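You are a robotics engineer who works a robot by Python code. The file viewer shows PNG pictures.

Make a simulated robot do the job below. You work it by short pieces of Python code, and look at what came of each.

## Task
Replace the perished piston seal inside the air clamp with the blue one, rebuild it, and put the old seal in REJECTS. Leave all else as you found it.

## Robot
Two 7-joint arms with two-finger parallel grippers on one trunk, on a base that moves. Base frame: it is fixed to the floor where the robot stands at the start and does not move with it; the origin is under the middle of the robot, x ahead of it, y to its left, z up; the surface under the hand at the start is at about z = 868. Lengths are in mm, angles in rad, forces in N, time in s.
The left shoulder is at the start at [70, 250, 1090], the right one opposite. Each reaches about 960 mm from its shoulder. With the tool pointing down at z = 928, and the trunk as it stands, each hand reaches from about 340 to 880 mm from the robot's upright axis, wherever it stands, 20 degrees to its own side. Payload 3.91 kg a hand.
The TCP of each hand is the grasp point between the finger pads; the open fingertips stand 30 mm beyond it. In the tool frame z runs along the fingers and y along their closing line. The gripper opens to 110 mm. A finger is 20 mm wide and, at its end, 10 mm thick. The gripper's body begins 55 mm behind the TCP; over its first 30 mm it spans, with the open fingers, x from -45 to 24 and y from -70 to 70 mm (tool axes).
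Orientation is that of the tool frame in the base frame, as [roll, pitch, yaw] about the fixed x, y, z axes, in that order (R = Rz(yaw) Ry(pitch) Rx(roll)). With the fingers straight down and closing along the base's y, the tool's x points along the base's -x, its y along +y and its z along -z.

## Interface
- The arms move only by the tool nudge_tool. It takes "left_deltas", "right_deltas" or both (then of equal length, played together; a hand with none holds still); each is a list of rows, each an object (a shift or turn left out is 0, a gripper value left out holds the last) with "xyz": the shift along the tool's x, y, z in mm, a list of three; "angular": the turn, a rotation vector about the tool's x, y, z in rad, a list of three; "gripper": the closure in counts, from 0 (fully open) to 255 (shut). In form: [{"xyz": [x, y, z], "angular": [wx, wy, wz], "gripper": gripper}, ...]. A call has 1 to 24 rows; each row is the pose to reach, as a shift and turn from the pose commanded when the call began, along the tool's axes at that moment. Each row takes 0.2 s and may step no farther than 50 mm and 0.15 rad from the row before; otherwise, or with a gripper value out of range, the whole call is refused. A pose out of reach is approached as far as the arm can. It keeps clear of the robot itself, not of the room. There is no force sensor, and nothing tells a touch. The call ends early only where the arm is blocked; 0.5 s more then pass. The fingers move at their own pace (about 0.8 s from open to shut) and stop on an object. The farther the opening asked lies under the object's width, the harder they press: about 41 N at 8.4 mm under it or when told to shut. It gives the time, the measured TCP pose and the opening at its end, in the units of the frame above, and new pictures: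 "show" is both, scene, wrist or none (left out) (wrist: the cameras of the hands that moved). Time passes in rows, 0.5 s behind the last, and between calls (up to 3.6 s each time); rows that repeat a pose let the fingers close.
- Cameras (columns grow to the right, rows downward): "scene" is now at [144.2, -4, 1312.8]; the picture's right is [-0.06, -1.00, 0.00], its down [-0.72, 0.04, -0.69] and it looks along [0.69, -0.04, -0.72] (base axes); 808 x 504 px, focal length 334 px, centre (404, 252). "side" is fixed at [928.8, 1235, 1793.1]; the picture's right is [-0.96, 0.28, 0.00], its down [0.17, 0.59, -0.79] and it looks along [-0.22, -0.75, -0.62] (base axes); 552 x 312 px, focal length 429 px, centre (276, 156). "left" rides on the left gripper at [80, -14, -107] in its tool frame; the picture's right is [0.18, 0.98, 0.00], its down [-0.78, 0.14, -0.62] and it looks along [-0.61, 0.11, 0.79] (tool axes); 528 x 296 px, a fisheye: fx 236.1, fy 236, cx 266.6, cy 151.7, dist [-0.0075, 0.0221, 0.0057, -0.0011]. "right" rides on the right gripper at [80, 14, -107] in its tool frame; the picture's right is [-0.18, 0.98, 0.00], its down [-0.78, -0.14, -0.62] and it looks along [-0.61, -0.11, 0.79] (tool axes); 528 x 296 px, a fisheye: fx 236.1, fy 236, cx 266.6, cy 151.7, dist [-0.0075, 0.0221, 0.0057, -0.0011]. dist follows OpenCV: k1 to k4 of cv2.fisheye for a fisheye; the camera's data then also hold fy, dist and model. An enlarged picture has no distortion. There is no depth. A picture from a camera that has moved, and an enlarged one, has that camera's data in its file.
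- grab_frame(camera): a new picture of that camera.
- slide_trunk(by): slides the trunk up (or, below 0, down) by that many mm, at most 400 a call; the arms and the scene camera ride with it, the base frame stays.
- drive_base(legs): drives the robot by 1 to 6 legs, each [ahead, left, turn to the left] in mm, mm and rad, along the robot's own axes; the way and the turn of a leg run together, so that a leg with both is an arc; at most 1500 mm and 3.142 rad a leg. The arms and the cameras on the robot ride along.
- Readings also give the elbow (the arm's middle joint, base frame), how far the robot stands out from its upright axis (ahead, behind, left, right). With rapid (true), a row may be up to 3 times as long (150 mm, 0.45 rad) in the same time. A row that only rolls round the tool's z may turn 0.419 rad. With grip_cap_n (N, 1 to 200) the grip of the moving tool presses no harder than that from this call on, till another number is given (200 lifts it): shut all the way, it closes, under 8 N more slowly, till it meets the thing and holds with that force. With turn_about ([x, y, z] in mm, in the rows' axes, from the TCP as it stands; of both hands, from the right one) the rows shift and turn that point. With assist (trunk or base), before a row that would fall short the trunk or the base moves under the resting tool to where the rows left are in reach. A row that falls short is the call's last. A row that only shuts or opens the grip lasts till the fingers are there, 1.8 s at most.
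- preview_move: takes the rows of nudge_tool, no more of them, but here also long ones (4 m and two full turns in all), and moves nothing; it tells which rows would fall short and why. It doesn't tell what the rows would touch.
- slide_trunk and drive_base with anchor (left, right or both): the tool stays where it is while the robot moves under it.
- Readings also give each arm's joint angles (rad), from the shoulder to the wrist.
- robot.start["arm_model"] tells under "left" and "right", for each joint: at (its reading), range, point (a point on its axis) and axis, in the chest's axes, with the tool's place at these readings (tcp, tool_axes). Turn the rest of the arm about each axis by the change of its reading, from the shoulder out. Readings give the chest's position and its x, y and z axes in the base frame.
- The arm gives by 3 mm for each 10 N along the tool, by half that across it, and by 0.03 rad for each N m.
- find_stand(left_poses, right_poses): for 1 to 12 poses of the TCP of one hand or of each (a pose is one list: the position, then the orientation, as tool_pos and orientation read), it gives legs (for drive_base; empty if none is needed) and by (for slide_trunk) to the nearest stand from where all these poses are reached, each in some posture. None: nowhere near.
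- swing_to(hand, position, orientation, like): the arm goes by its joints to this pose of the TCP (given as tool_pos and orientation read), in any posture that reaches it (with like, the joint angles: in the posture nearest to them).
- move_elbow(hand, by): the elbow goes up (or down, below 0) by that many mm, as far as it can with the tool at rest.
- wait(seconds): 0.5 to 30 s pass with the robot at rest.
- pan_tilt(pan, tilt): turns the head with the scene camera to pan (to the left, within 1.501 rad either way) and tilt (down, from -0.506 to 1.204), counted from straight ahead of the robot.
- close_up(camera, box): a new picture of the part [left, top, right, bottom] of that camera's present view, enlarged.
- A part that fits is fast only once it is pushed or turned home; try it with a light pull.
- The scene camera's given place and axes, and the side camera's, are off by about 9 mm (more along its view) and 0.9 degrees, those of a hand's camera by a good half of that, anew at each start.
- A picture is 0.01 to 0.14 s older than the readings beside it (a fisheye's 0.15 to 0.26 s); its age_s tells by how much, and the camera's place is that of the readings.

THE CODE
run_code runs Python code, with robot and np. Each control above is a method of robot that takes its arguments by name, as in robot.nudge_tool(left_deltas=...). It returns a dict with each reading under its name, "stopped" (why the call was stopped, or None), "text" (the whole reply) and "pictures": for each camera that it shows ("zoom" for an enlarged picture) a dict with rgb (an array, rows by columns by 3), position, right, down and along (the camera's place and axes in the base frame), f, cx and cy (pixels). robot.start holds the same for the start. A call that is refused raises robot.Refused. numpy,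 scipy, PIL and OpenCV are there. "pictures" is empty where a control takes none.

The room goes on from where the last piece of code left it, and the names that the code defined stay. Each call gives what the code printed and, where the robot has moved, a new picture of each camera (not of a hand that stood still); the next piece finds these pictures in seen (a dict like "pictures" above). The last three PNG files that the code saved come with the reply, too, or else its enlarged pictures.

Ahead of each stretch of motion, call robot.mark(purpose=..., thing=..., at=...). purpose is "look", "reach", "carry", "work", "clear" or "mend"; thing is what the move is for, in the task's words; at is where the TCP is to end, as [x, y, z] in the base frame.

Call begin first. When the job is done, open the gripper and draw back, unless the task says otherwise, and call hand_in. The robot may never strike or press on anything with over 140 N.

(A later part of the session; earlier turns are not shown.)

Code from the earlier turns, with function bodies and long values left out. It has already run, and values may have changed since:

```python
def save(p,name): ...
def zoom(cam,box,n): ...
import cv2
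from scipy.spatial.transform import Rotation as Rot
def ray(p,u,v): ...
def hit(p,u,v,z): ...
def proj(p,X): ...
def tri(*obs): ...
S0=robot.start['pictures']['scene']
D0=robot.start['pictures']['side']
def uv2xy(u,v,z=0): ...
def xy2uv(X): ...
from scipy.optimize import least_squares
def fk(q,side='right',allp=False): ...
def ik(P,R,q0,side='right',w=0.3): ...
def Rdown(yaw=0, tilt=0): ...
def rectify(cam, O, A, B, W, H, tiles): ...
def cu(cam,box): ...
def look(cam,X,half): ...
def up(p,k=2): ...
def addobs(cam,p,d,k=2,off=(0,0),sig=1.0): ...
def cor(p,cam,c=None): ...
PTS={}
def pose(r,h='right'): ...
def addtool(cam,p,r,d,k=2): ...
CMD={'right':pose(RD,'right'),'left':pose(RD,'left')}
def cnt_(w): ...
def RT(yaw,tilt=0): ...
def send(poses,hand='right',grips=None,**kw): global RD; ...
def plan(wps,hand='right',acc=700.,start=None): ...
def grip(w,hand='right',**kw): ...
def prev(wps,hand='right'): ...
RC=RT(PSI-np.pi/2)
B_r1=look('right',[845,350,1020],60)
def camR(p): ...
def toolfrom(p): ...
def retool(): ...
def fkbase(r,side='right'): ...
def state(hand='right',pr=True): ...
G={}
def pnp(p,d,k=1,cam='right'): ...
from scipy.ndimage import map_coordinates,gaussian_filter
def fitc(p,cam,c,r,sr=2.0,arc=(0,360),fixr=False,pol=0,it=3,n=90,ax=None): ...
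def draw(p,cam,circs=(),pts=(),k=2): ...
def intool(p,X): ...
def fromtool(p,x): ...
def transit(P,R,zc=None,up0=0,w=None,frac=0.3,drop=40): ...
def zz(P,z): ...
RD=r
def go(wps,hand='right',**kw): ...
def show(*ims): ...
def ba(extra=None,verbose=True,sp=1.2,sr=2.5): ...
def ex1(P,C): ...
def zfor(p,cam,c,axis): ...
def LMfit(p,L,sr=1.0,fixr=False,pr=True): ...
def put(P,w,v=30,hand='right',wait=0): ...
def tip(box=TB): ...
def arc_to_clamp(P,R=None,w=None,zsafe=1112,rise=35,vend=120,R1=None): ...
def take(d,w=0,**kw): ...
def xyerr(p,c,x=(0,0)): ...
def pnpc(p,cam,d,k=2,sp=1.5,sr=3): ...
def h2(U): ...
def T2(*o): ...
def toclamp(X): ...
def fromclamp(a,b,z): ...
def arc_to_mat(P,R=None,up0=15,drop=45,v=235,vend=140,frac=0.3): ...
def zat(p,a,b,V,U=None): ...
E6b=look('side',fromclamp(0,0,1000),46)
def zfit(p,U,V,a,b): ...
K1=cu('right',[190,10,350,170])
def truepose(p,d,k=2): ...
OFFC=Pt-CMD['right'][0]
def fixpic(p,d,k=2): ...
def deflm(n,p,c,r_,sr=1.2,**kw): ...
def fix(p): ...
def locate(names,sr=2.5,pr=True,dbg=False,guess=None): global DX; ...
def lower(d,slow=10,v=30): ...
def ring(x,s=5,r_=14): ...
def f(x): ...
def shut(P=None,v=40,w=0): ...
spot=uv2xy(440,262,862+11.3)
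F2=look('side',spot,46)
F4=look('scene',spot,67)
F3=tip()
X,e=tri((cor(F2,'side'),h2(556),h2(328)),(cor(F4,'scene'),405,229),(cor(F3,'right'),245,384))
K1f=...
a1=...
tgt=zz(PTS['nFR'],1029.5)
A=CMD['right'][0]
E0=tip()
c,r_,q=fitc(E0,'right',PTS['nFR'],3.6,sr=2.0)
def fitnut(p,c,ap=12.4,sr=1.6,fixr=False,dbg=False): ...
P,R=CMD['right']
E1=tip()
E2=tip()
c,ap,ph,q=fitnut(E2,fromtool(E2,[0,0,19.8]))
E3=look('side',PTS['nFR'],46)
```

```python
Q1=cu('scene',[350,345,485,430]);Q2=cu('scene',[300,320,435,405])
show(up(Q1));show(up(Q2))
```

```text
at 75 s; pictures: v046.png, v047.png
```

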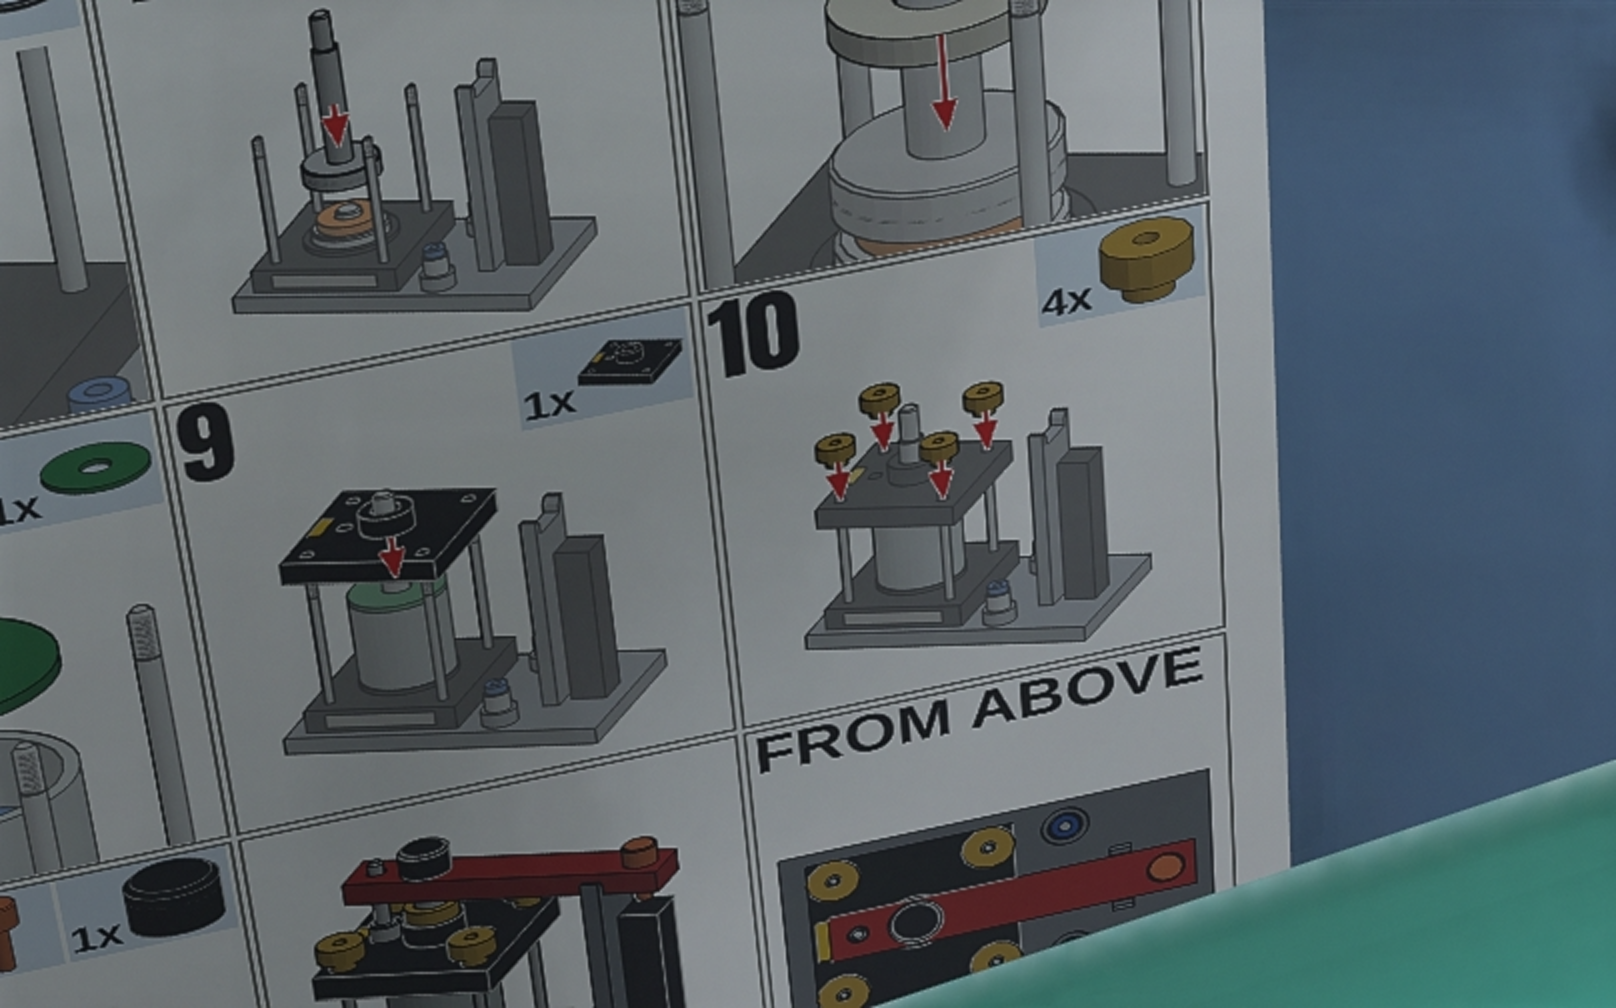

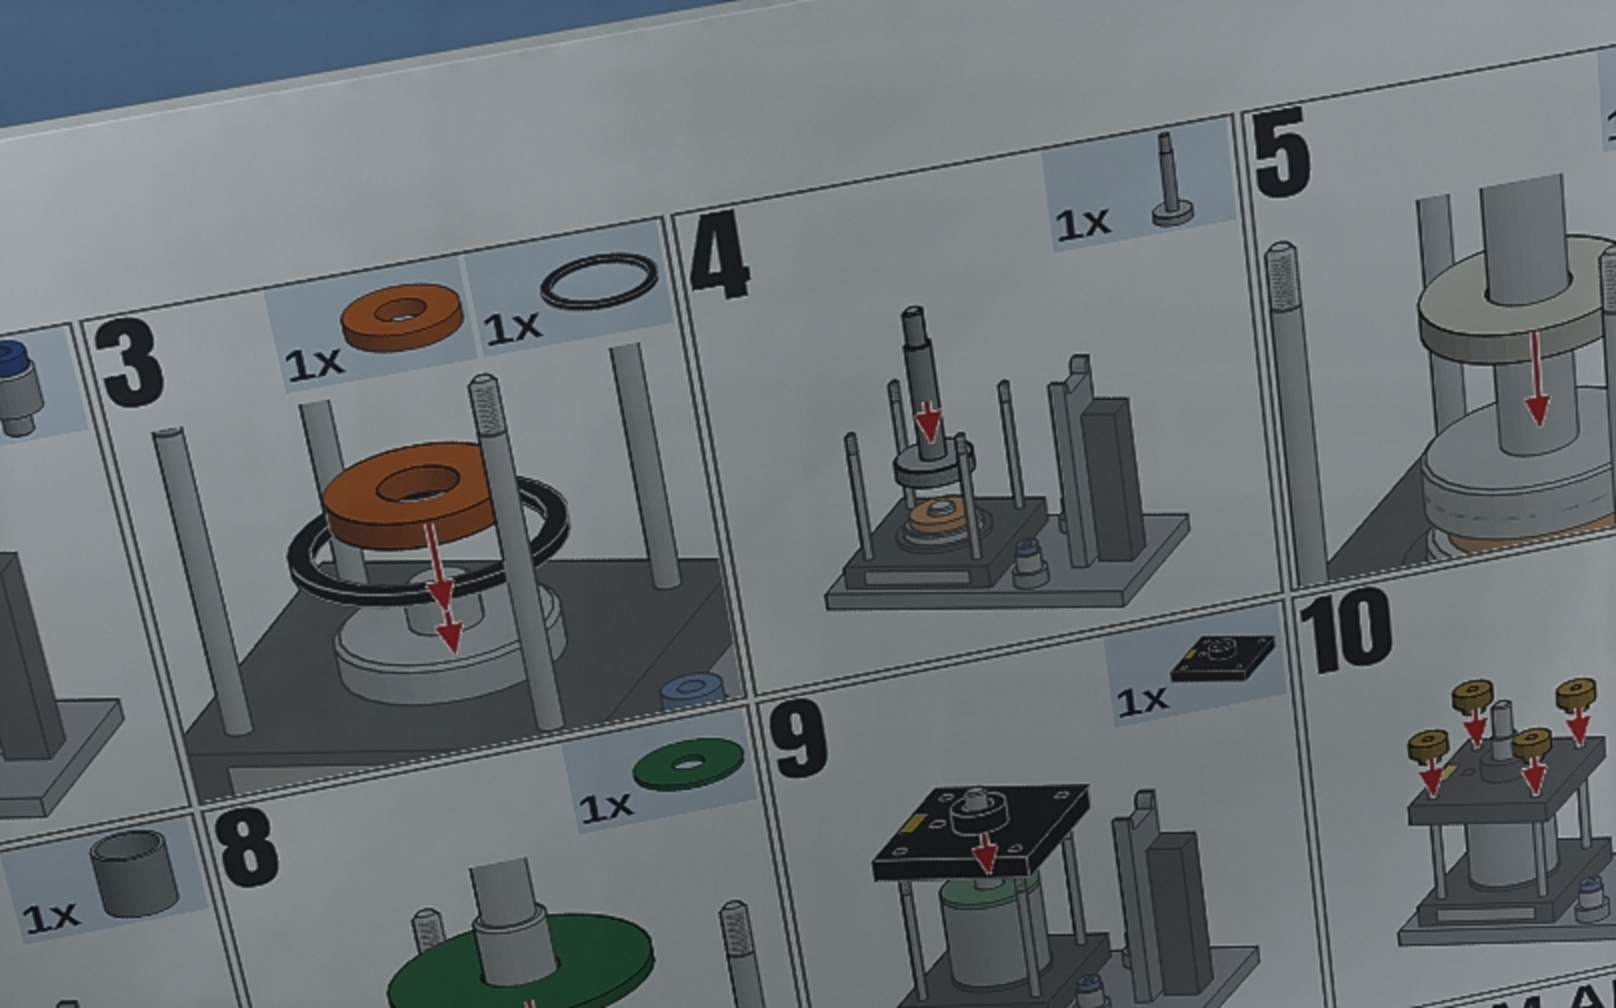

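```python
def Rz(a): return Rot.from_euler('z',a).as_matrix()
def twist(ang,dz=0,step=0.2,z0=0,end=None):
    P,R=CMD['right'];n=max(1,int(np.ceil(abs(ang)/step)))
    ps=[(P+[0,0,z0+dz*i/n],Rz(ang*i/n)@R) for i in range(1,n+1)]
    return send(ps)
robot.mark(purpose="work",thing="front right nut (unscrew it)",at=list(zz(PTS['nFR'],1030)))
twist(0.45,step=0.12,z0=-4.5);state()
E2=tip();c,ap,ph,q=fitnut(E2,fromtool(E2,[0,0,19.8]));print(intool(E2,c),ap,np.degrees(ph),q)
E3=look('side',PTS['nFR'],46)
show(E2['rgb'],E3['rgb'])
```

```text
t 75.8 rows 4 meas [ 792.9  316.2 1028.1] m-c [-0.7  2.8 -1.1] rot mrad [-2.  1.  3.] w 24.0 q [ 1.5   0.42 -1.95  1.46 -1.6   1.15 -0.71] 
   cam-tool [ 793.7  316.  1027.7] cam-c [ 0.1  2.6 -1.5] rot [0. 0. 4.]
[ 0.211 -0.052 19.8  ] 12.059117765011578 4.6407002868883485 0.9444444444444444
at 76 s; pictures: scene, right, side, v048.png
```

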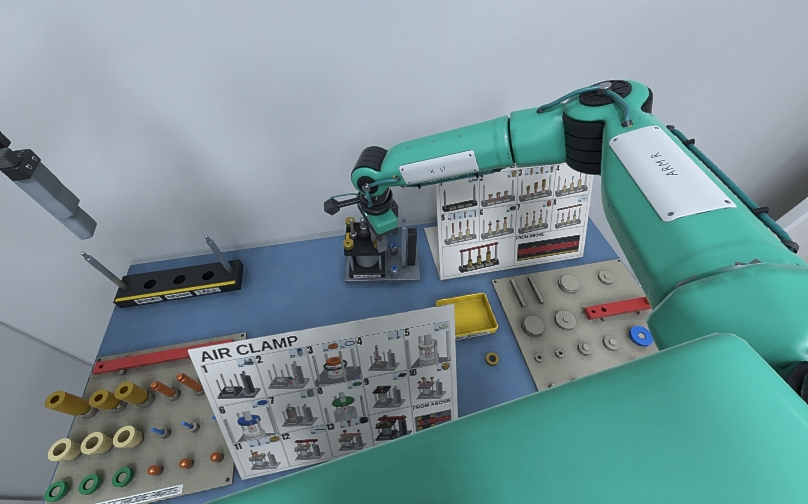

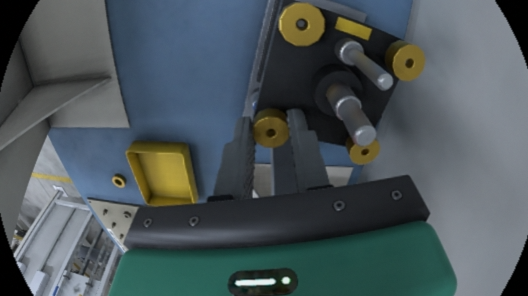

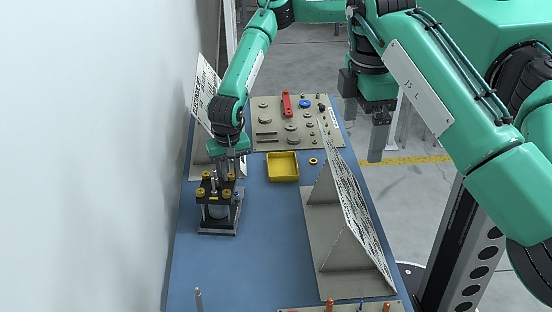

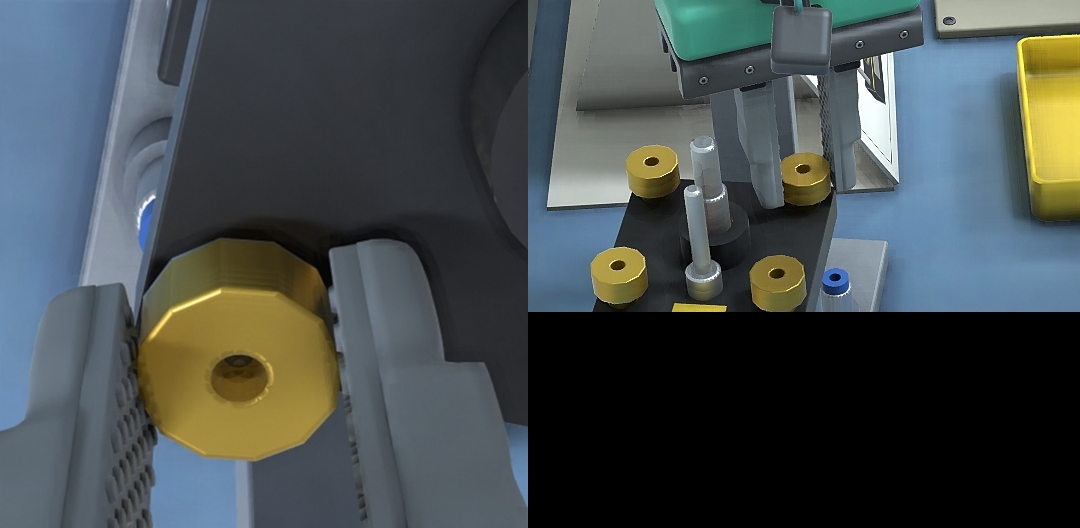

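```python
twist(1.1,step=0.28,z0=1.5);state()
twist(1.05,step=0.28);state()
E2=tip();c,ap,ph,q=fitnut(E2,fromtool(E2,[0,0,19.8]));print(intool(E2,c),ap,np.degrees(ph),q)
E3=look('side',PTS['nFR'],46)
show(E2['rgb'],up(E3))
```

```text
t 76.9 rows 4 meas [ 794.   315.6 1027.7] m-c [ 0.4  2.2 -3. ] rot mrad [-1. -3.  2.] w 24.0 q [ 1.51  0.42 -1.97  1.47 -1.59  1.13 -1.8 ] 
   cam-tool [ 794.7  316.7 1028.9] cam-c [ 1.2  3.3 -1.8] rot [-1. -1.  3.]
t 78.1 rows 4 meas [ 793.2  317.7 1028.6] m-c [-0.4  4.3 -2.1] rot mrad [ 1.  1. -1.] w 24.0 q [ 1.5   0.42 -1.96  1.46 -1.6   1.14 -2.85] 
   cam-tool [ 793.2  317.1 1028.9] cam-c [-0.4  3.7 -1.7] rot [ 2. -1. -1.]
[ 0.254 -0.023 19.8  ] 12.100831625586272 7.91579347704216 0.8888888888888888
at 78 s; pictures: scene, right, side, v049.png
```

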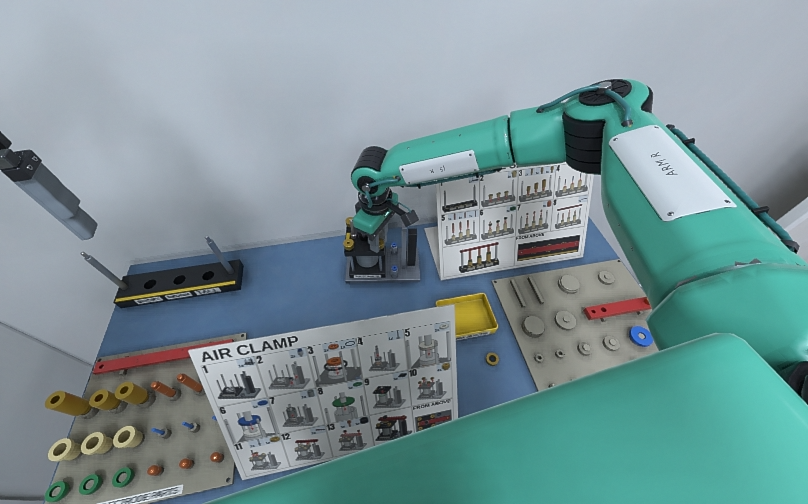

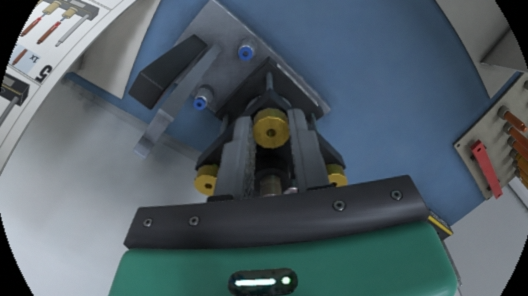

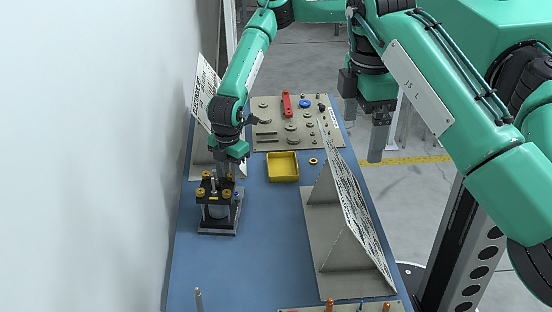

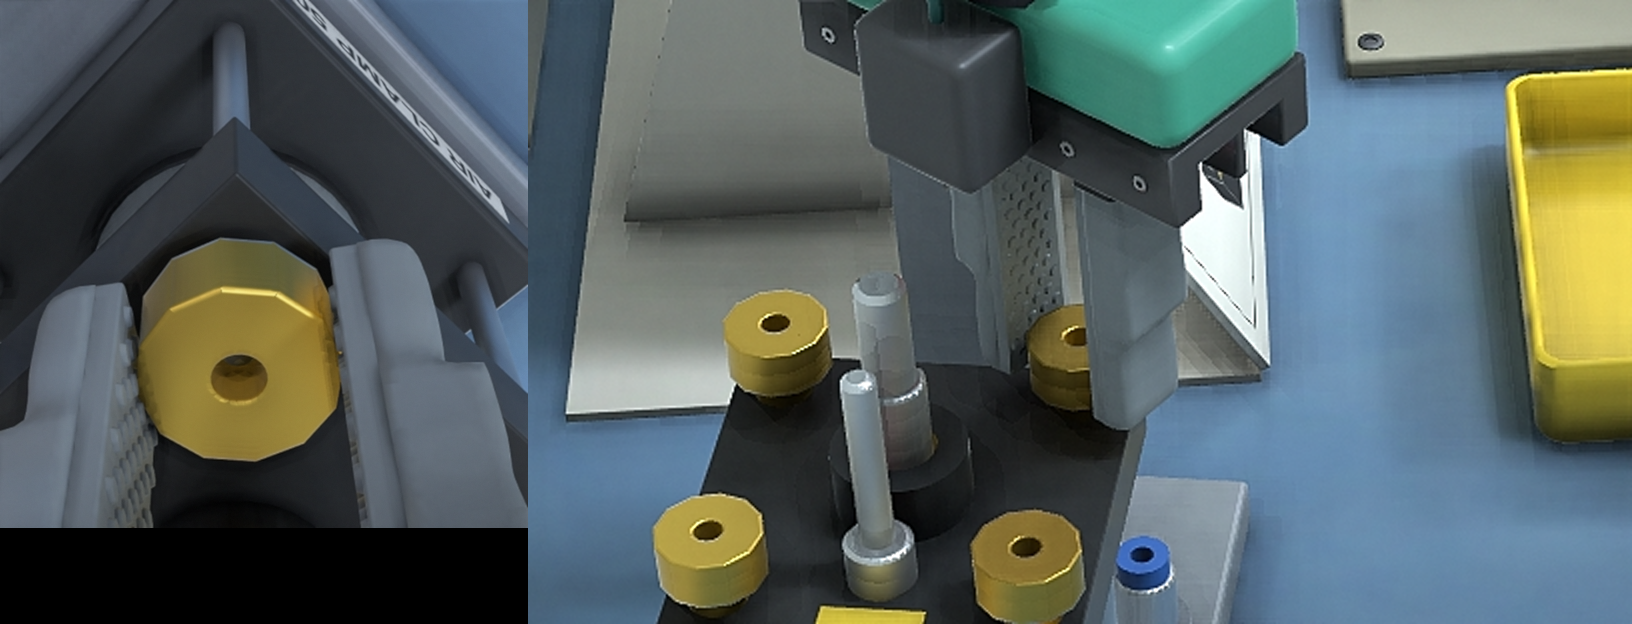

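```python
def patch(p,cam,X,h=14,k=8):
    q=cor(p,cam);u,v=proj(q,X)[0];g=np.arange(-h,h+1e-6,1/k);U,V=np.meshgrid(u+g,v+g)
    return cv2.remap(p['rgb'].astype(np.float32),U.astype(np.float32),V.astype(np.float32),cv2.INTER_CUBIC)
Es=[look('side',PTS['nFR'],46) for _ in range(3)]
for n in('nFR','nBR','nFL'):
    a=patch(E6b,'side',PTS[n],h=12);out=[]
    for e in Es:
        b=patch(e,'side',PTS[n],h=18)
        m=cv2.matchTemplate(b,a[24:-24,16:-64].copy(),cv2.TM_CCOEFF_NORMED);_,mx,_,loc=cv2.minMaxLoc(m);out.append(((loc[0]-64)/8,(loc[1]-72)/8,round(mx,2)))
    print(n,out)
print('px per mm of height',proj(cor(E6b,'side'),PTS['nFR']+[0,0,1])-proj(cor(E6b,'side'),PTS['nFR']))
show(np.clip(patch(E6b,'side',PTS['nFR'],h=45),0,255),np.clip(patch(Es[0],'side',PTS['nFR'],h=45),0,255))
```

```text
nFR [(-0.125, -0.625, 0.88), (-0.125, -0.625, 0.88), (-0.125, -0.625, 0.88)]
nBR [(-0.125, 0.0, 0.97), (-0.125, 0.0, 0.97), (-0.125, 0.0, 0.97)]
nFL [(-0.125, 0.125, 0.97), (-0.125, 0.125, 0.97), (-0.125, 0.125, 0.97)]
px per mm of height [[-0.148 -1.628]]
at 78 s; pictures: v050.png
```

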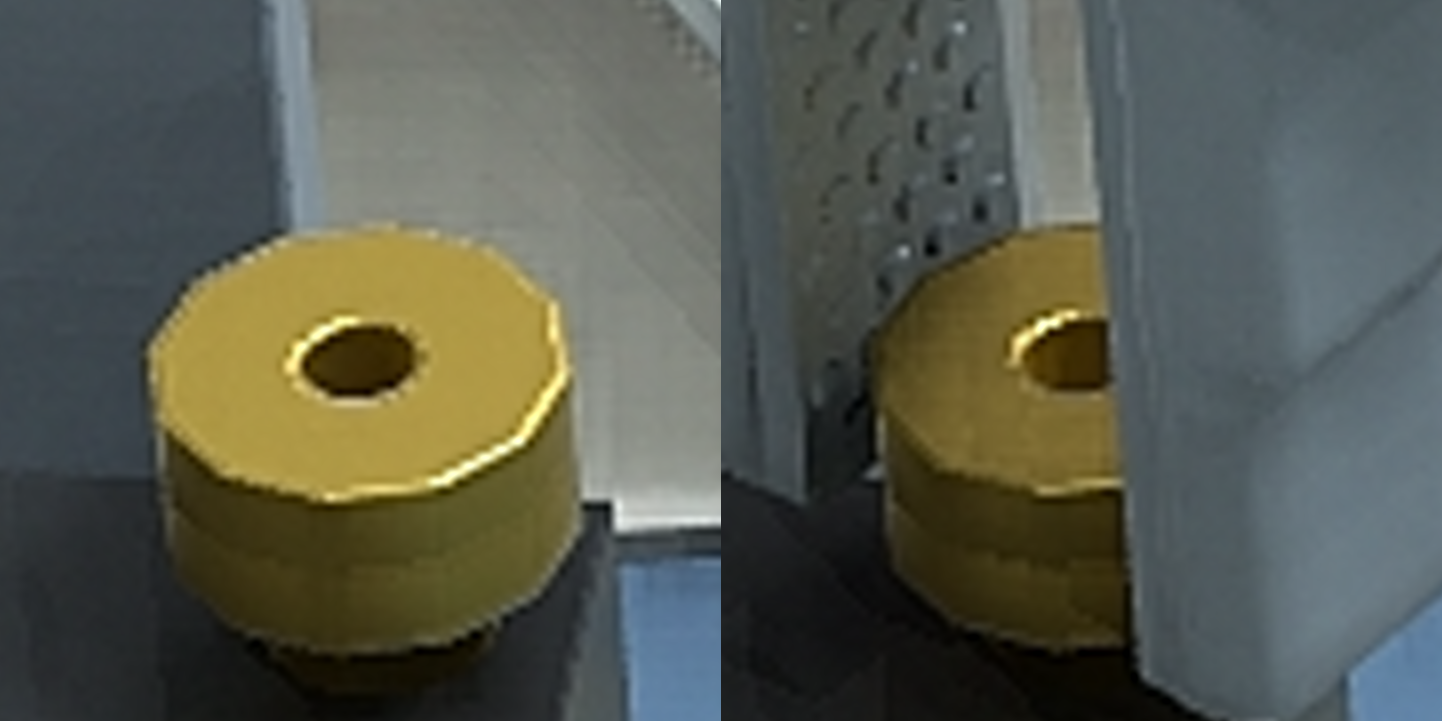

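```python
k1=cor(K1f,'right');b1=pnpc(B_r1,'right',dict(nFL=(222,493),nBL=(843,375),nFR=(368,1017),gp=(539,634),tFL=(128,367),tBL=(912,209),bFL=(202,157)))
print(zfit(k1,151,552,-36,36),zfit(k1,795,436,36,36),zfit(b1,229,482,-36,36),zfit(b1,835,367,36,36))
Q1=cu('side',[140,190,232,242]);Q2=cu('scene',[300,195,435,280]);show(up(Q1));
Q3=cu('right',[240,100,300,160]);show(up(Q3))
for uv_ in [(176,206),(170,260),(165,310)]: print('table back edge',xy2uv(hit(cor(D0,'side'),*uv_,862)))
```

```text
pnp [-0.4 -2.6 -0.   0.7  0.  -2.1] rms px 0.31
1004.3 1004.5 1004.7 1004.4
table back edge [889.132 433.075 862.   ]
table back edge [883.92  639.808 862.   ]
table back edge [878.784 790.52  862.   ]
at 78 s; pictures: v051.png, v052.png
```

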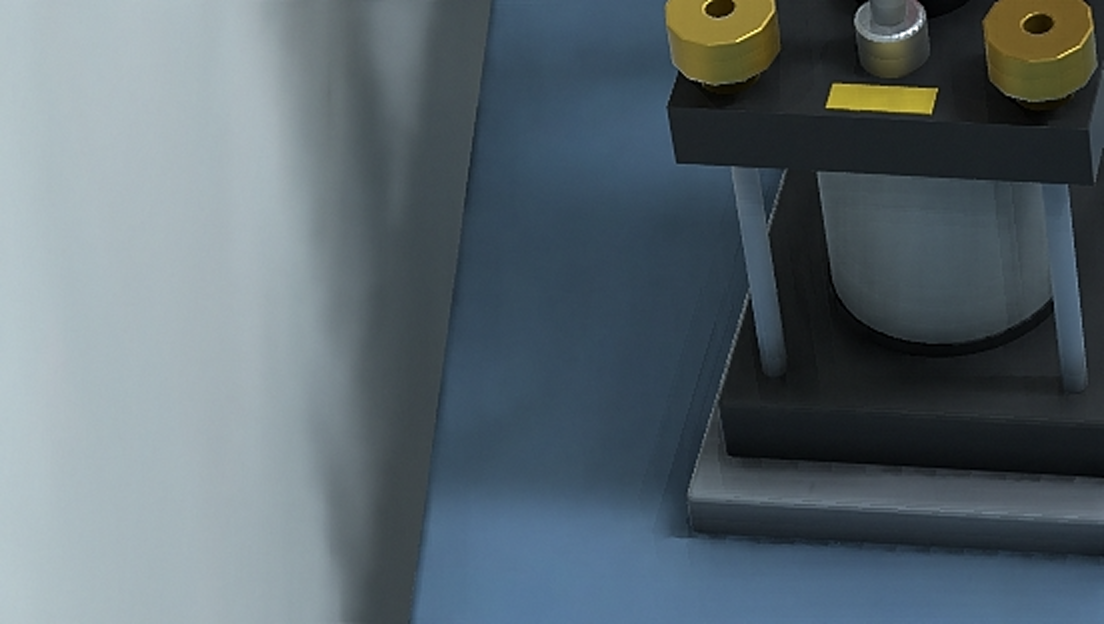

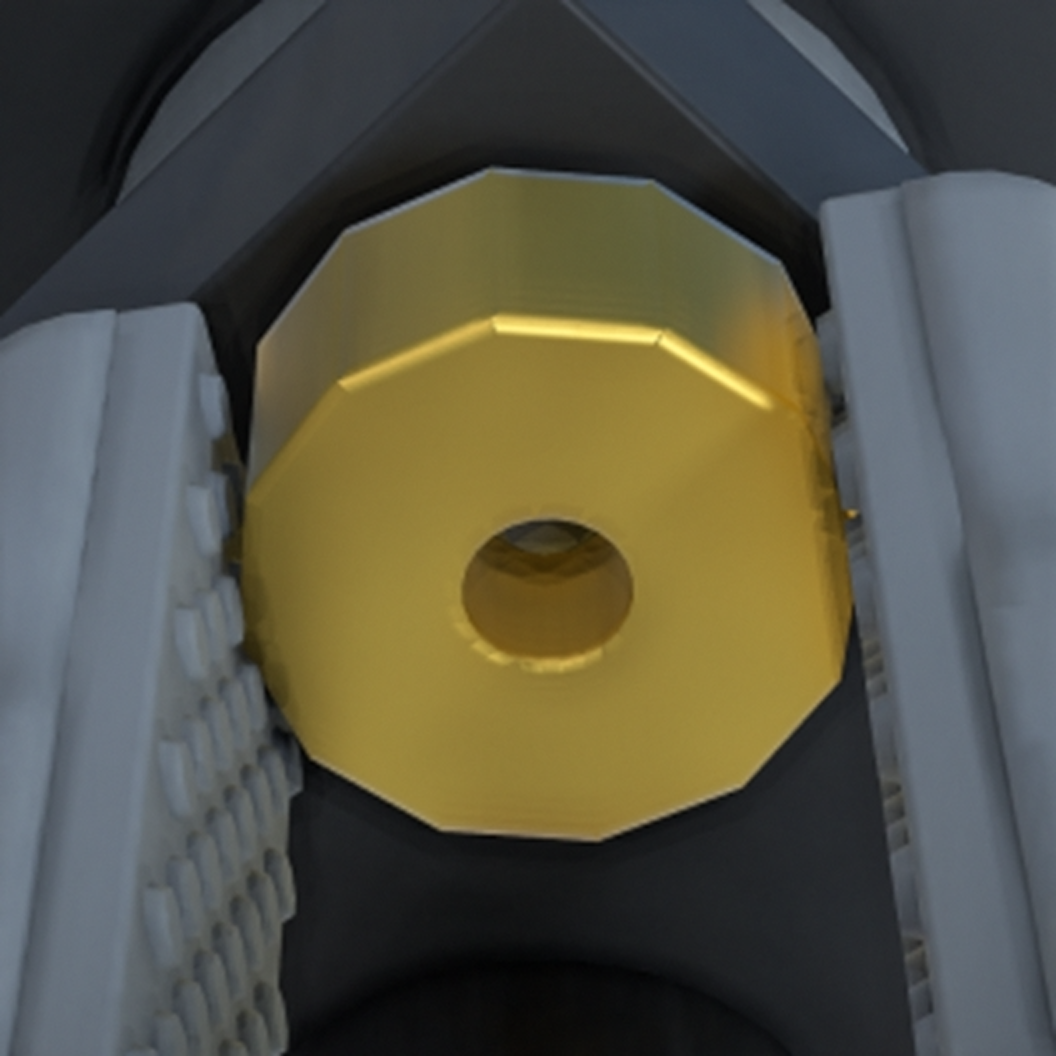

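```python
s0=cor(S0,'scene')
for uv_ in [(595,358),(650,366),(680,371)]: print('wall foot',xy2uv(hit(s0,*uv_,0)))
for uv_ in [(163,305),(178,200)]: print('side wall foot',xy2uv(hit(cor(D0,'side'),*uv_,0)))
print(RD['text'])
for n in('nFR','nBR','nFL','nBL'): print(n,xy2uv(PTS[n]))
```

```text
wall foot [ 897.175 -676.395    0.   ]
wall foot [ 897.491 -893.471    0.   ]
wall foot [  894.764 -1007.969     0.   ]
side wall foot [1099.878  198.963    0.   ]
side wall foot [1100.493 -513.779    0.   ]
time_s: 78.1
left_tool_pos: [631.2, 717.9, 1403.8]
left_orientation: [-3.14, -0.002, 3.03]
left_width: 110.2
left_joint angles: [1.637, 1.005, -1.054, 2.171, 1.948, -2.011, 1.26]
left_elbow: [542.6, 1038.5, 1432.1]
right_tool_pos: [793.2, 317.7, 1028.6]
right_orientation: [3.14, 0.0, -2.48]
right_width: 24.0
right_joint angles: [1.499, 0.422, -1.957, 1.464, -1.599, 1.145, -2.854]
right_elbow: [576.4, 52.5, 1376.9]
right joints allow a turn about the tool's z of: [5.76, 0.0]
trunk travel left (down, up): [-840.0, 100.0]
robot x, y, heading: [181.1, 500.5, -0.11]
stands out: [686.0, 290.0, 661.0, 479.0]
chest position: [187.3, 498.6, 1407.0]
chest axes: [[0.9938, -0.1111, -0.0049], [0.1111, 0.9938, -0.0015], [0.005, 0.0009, 1.0]]
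head pan, tilt: [-0.298, 0.899]
nFR [ 711.021  472.65  1009.424]
nBR [ 782.006  461.189 1009.42 ]
nFL [ 722.327  543.763 1009.494]
nBL [ 793.72   532.405 1009.455]
at 78 s; pictures: none, as the robot has not moved
```

```python
def rollsteps(ang):
    a=abs(ang);n=int(np.ceil(a/0.415+0.8));w=np.ones(n)
    if n>2: w[0]=w[-1]=0.6
    return np.sign(ang)*np.cumsum(w)/w.sum()*a
def rows_send(seq,**kw):
    """seq: list of (dz, yaw, grip) from the present commanded pose; tool upright"""
    global RD
    P,R=CMD['right'];rows=[]
    for dz,yw,g in seq:
        row={'xyz':[0.,0.,float(-dz)],'angular':[0.,0.,float(-yw)]}
        if g is not None: row['gripper']=int(g)
        rows.append(row)
    r=robot.nudge_tool(right_deltas=rows,**kw);RD=r
    CMD['right']=(P+[0,0,seq[-1][0]],Rz(seq[-1][1])@R);Pm,Rm=pose(r)
    print('t %.1f rows %d'%(r['time_s'],len(rows)),'m-c',(Pm-CMD['right'][0]).round(1),'rot',(Rot.from_matrix(Rm@CMD['right'][1].T).as_rotvec()*1000).round(0),'w',r['right_width'],'j7',r['right_joint angles'][6],'STOP '+str(r['stopped']) if r['stopped'] else '')
    if r['stopped'] or 'short' in r['text']: print(r['text']);raise Exception('short')
    return r
def windback(ang,dz=0,w=32):
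    seq=([(dz,0,None)] if abs(dz)>.01 else [])+[(dz,0,cnt_(w))]+[(dz,a,None) for a in rollsteps(ang)]+[(dz,ang,None),(dz,ang,255)]
    return rows_send(seq)
def stroke(ang,dz=0):
    return rows_send(([(dz,0,None)] if abs(dz)>.01 else [])+[(dz,a,None) for a in rollsteps(ang)])
def nutrise(n):
    e=look('side',PTS[n],46);a=patch(E6b,'side',PTS[n],h=12);b=patch(e,'side',PTS[n],h=40)
    m=cv2.matchTemplate(b,a[32:-32,24:-24].copy(),cv2.TM_CCOEFF_NORMED);_,mx,_,loc=cv2.minMaxLoc(m)
    print('   rise',round(-(loc[1]-256)/8/1.628,2),'dx',(loc[0]-248)/8,'ncc',round(mx,2));return e
TURN={'nFR':2.6}
windback(-5.65,dz=-2.6);nutrise('nFR')
stroke(5.65,dz=3.0);TURN['nFR']+=5.65;state();e=nutrise('nFR');show(up(e))
```

```text
t 82.7 rows 19 m-c [-0.4  1.6  0.6] rot [-1.  2.  1.] w 23.9 j7 2.789 
   rise 0.46 dx 0.0 ncc 0.98
t 86.3 rows 16 m-c [ 0.7  1.5 -3.3] rot [0. 4. 0.] w 23.8 j7 -2.855 
   cam-tool [ 791.7  315.8 1029.1] cam-c [-1.8  2.4 -2. ] rot [-2.  5.  2.]
   rise 1.23 dx -0.375 ncc 0.82
at 86 s; pictures: scene, side, v053.png
```

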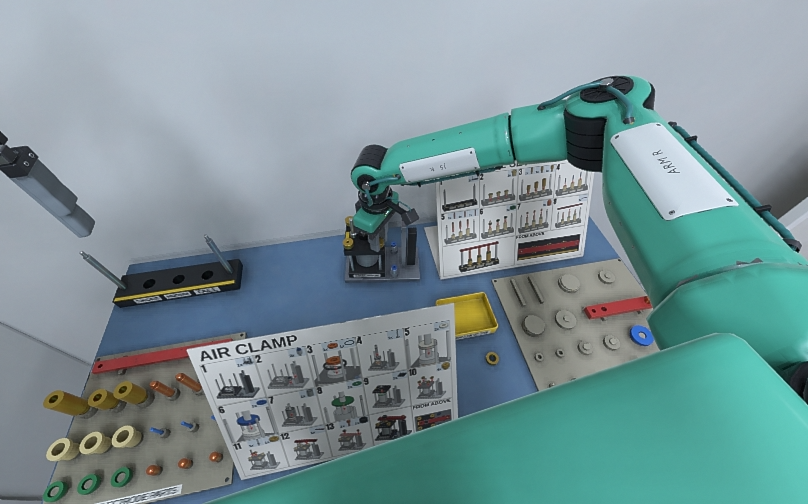

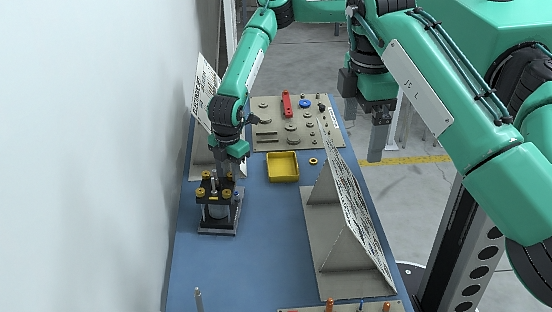

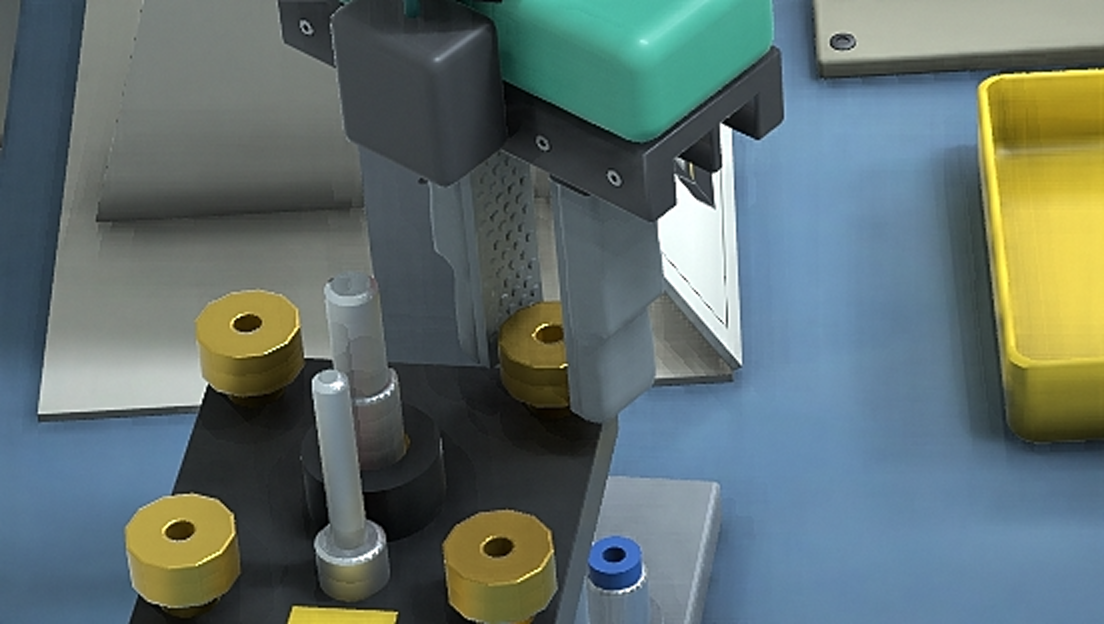

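```python
def nutrise(n,pr=True):
    e=look('side',PTS[n],46);a=patch(E6b,'side',PTS[n],h=12);b=patch(e,'side',PTS[n],h=40)
    m=cv2.matchTemplate(b,a[32:-32,24:-24].copy(),cv2.TM_CCOEFF_NORMED);_,mx,_,loc=cv2.minMaxLoc(m)
    rs=-(loc[1]-256)/8/1.628
    if pr: print('   rise',round(rs,2),'dx',(loc[0]-248)/8,'ncc',round(mx,2),'thread says',round(TURN.get(n,0)/2/np.pi,2))
    return rs,mx,e
for i in range(2):
    windback(-5.65,dz=-2.1);nutrise('nFR')
    stroke(5.65,dz=3.0);TURN['nFR']+=5.65;rs,mx,e=nutrise('nFR')
    if rs-TURN['nFR']/2/np.pi>0.6 or mx<0.7: break
show(up(e))
```

```text
t 90.9 rows 19 m-c [-0.3  1.8  0.7] rot [-3.  0.  1.] w 23.3 j7 2.793 
   rise 1.31 dx -0.25 ncc 0.94 thread says 1.31
t 94.6 rows 16 m-c [-1.9  2.1 -2.2] rot [-1.  2.  8.] w 23.3 j7 -2.862 
   rise 2.3 dx -0.25 ncc 0.88 thread says 2.21
t 99.1 rows 19 m-c [-0.6  2.1 -1. ] rot [ 2.  2. -1.] w 23.7 j7 2.791 
   rise 2.3 dx -0.25 ncc 0.96 thread says 2.21
t 102.7 rows 16 m-c [-1.8  2.2 -2.3] rot [0. 3. 4.] w 23.2 j7 -2.857 
   rise 3.07 dx -0.625 ncc 0.83 thread says 3.11
at 103 s; pictures: scene, side, v054.png
```

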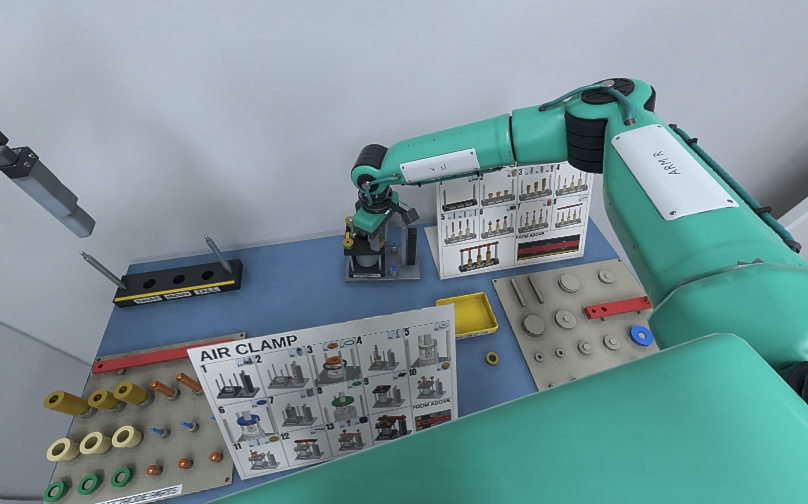

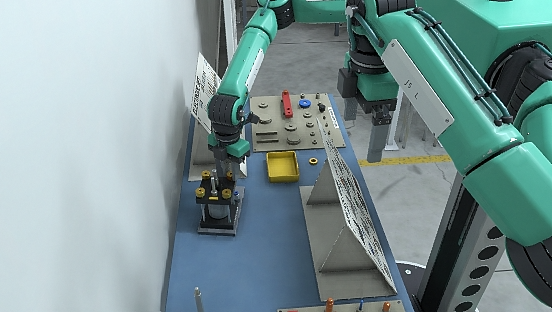

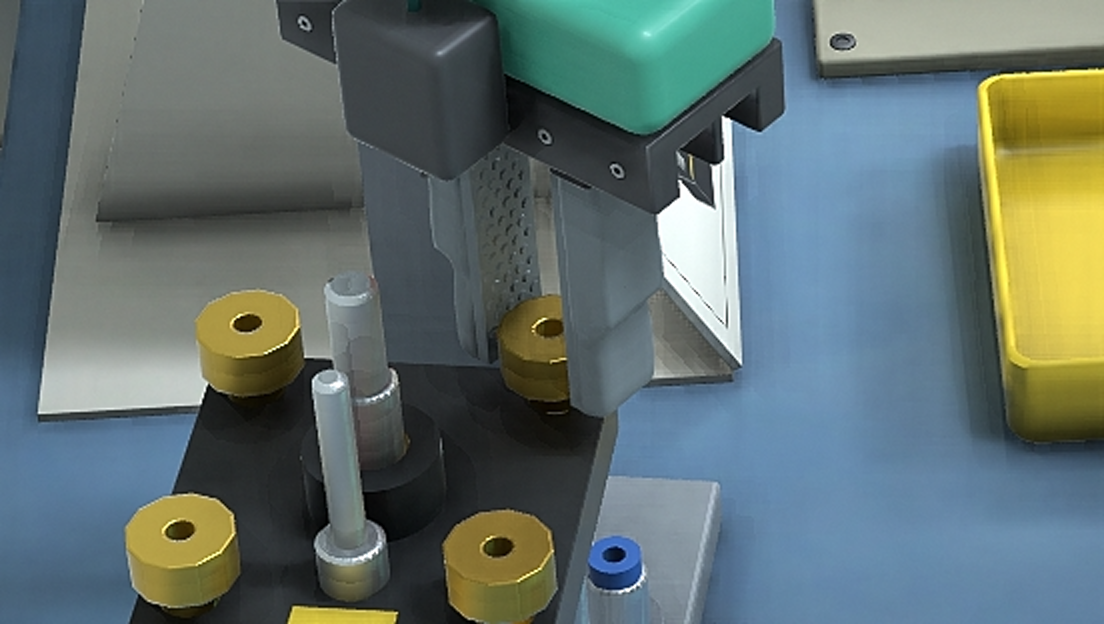

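```python
for i in range(3):
    windback(-5.65,dz=-2.1);nutrise('nFR')
    stroke(5.65,dz=3.0);TURN['nFR']+=5.65;rs,mx,e=nutrise('nFR')
    if abs(rs-TURN['nFR']/2/np.pi)>0.6 or mx<0.7: break
show(up(e))
```

```text
t 107.1 rows 19 m-c [-2.   1.9  0.4] rot [-2.  2.  2.] w 23.8 j7 2.794 
   rise 3.15 dx -0.5 ncc 0.94 thread says 3.11
t 110.7 rows 16 m-c [-0.6  2.3 -1.3] rot [-2.  4.  2.] w 23.8 j7 -2.857 
   rise 4.07 dx -0.625 ncc 0.87 thread says 4.01
t 115.2 rows 19 m-c [-0.3  2.3 -0.6] rot [0. 1. 1.] w 23.8 j7 2.791 
   rise 4.15 dx -0.5 ncc 0.97 thread says 4.01
t 119.0 rows 16 m-c [-1.   1.8 -0.3] rot [2. 4. 6.] w 23.8 j7 -2.866 
   rise 8.06 dx -2.875 ncc 0.87 thread says 4.91
at 119 s; pictures: scene, right, side, v055.png
```

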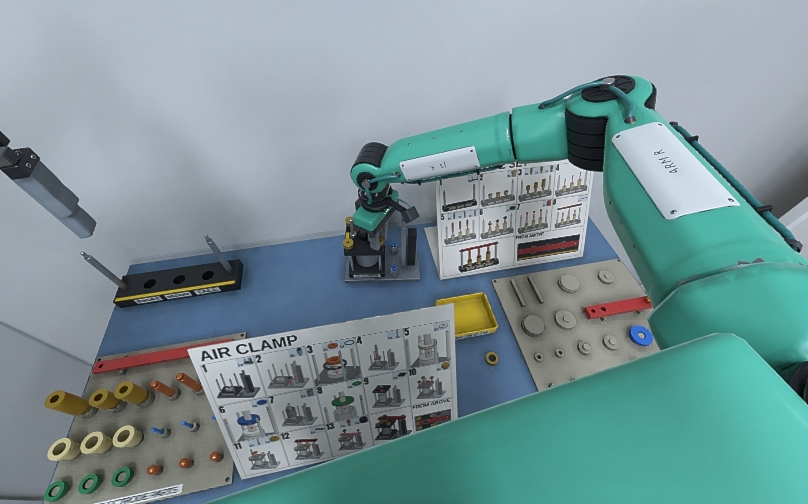

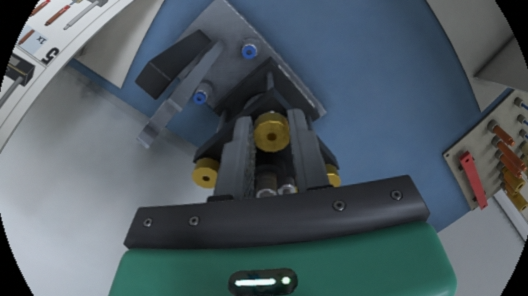

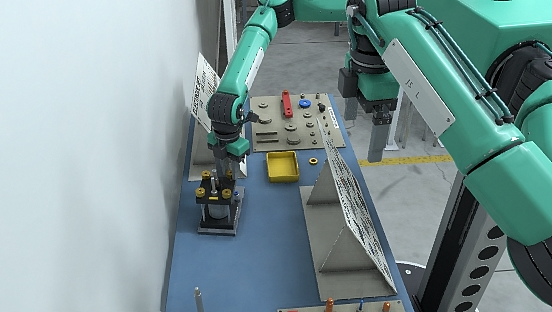

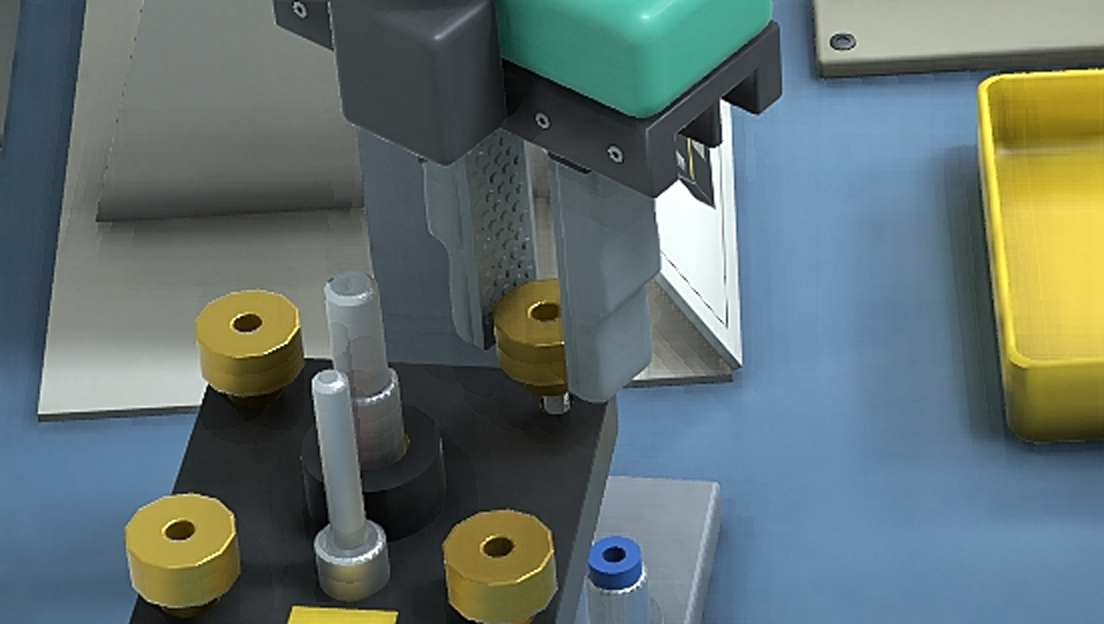

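```python
E2=tip();c,ap,ph,q=fitnut(E2,fromtool(E2,[0,0,19.8]));print(intool(E2,c),ap,np.degrees(ph),q)
SP={'nFR':uv2xy(612,420,862),'nBR':uv2xy(612,468,862),'nFL':uv2xy(612,516,862),'nBL':uv2xy(612,564,862)}
def yawof(R): return np.arctan2(R[1,0],R[0,0])
print(yawof(CMD['right'][1]),yawof(RC))
robot.mark(purpose="carry",thing="front right nut to the table",at=list(SP['nFR']+[0,0,40]))
A,R=CMD['right'];RN=Rz(1.3)@RC
P=SP['nFR']+[0,0,40]-OFFC
prev([dict(P=A+[0,0,32],b=14,v=90),dict(P=zz(P,A[2]+25),R=RN,b=60),dict(P=P+[0,0,8],v=130)])
qn=np.array(RD['right_joint angles']);ch=np.array(RD['chest position']);Ac=np.array(RD['chest axes']).T
for n in SP:
    q,e,m=ik(Ac.T@(SP[n]+[0,0,40]-ch),Ac.T@RC,qn);pp=fk(q,allp=True)[2];el=xy2uv(ch+Ac@pp[3]);wr=xy2uv(ch+Ac@pp[5])
    d=min(np.linalg.norm(el+(wr-el)*t-[472,v,1121]) for t in np.linspace(0,1,50) for v in (385,420,460,500,550))
    print(n,q.round(2),el.round(0),wr.round(0),'forearm to board top',round(d))
```

```text
[-1.967 -0.143 19.792] 12.94390731520817 7.994229848937979 0.5486111111111112
-2.4793612282636968 1.2038240789158894
17 every row is in reach
nFR [ 1.06  0.6  -1.7   1.62 -2.04  1.2  -0.17] [ 486.  103. 1235.] [ 612.  420. 1092.] forearm to board top 117
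nBR [ 1.16  0.48 -1.83  1.57 -1.98  1.14 -0.08] [ 516.  148. 1253.] [ 612.  468. 1092.] forearm to board top 113
nFL [ 1.14  0.37 -1.81  1.5  -1.98  1.17 -0.05] [ 524.  189. 1242.] [ 612.  516. 1092.] forearm to board top 109
nBL [ 1.2   0.24 -1.89  1.42 -1.9   1.13 -0.01] [ 539.  239. 1255.] [ 612.  564. 1092.] forearm to board top 116
at 119 s; pictures: scene, side, 293_zoom.png
```

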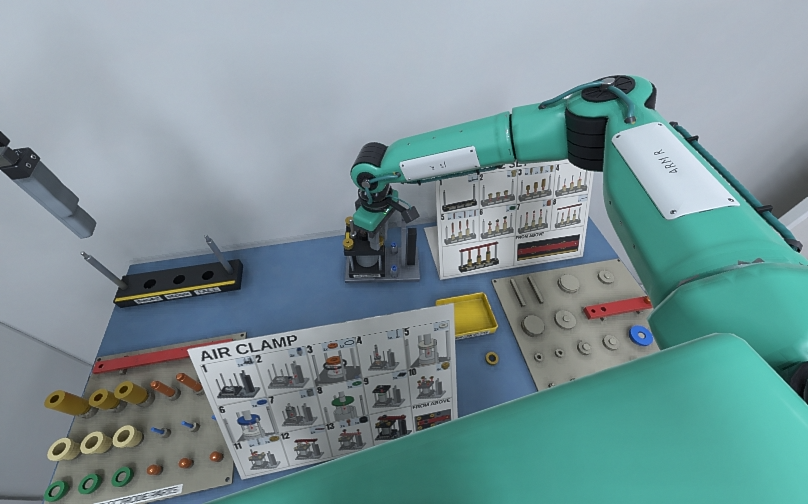

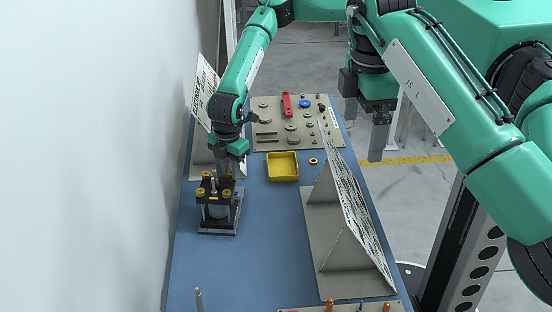

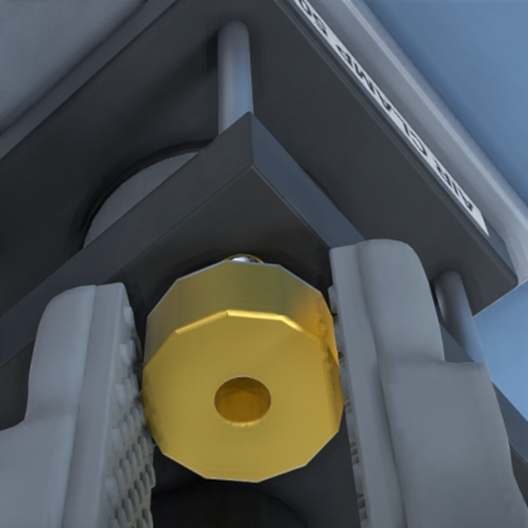

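```python
OFFC=np.array([0.3,1.8,1.5])
RN=Rz(0.4)@RC;P=SP['nFR']+[0,0,40]-OFFC
go([dict(P=A+[0,0,32],b=12,v=90),dict(P=zz(P,A[2]+10),R=Rz(0.9)@RC,b=60),dict(P=P+[0,0,45],R=RN,b=25),dict(P=P+[0,0,5],v=90)]);state()
E2=tip();c,ap,ph,q=fitnut(E2,fromtool(E2,[-2,0,19.8]));print(intool(E2,c),ap,np.degrees(ph),q)
E3=look('side',SP['nFR'],46);E4=look('scene',SP['nFR'],67)
show(draw(E2,'right',[(c,ap)],k=1),up(E3));show(E4['rgb'])
```

```text
t 123.3 rows 20 meas [685.  283.3 905. ] m-c [-0.2  0.5 -0.5] rot mrad [-1.  2.  3.] w 23.8 q [ 1.28  0.55 -2.02  1.64 -1.91  1.01 -0.47] 
   cam-tool [684.9 284.2 903.9] cam-c [-0.3  1.4 -1.6] rot [0. 3. 4.]
[-3.004 -0.161 19.8  ] 12.162425464848614 0.9686141877450449 0.9166666666666666
at 123 s; pictures: scene, right, side, v056.png, v057.png
```

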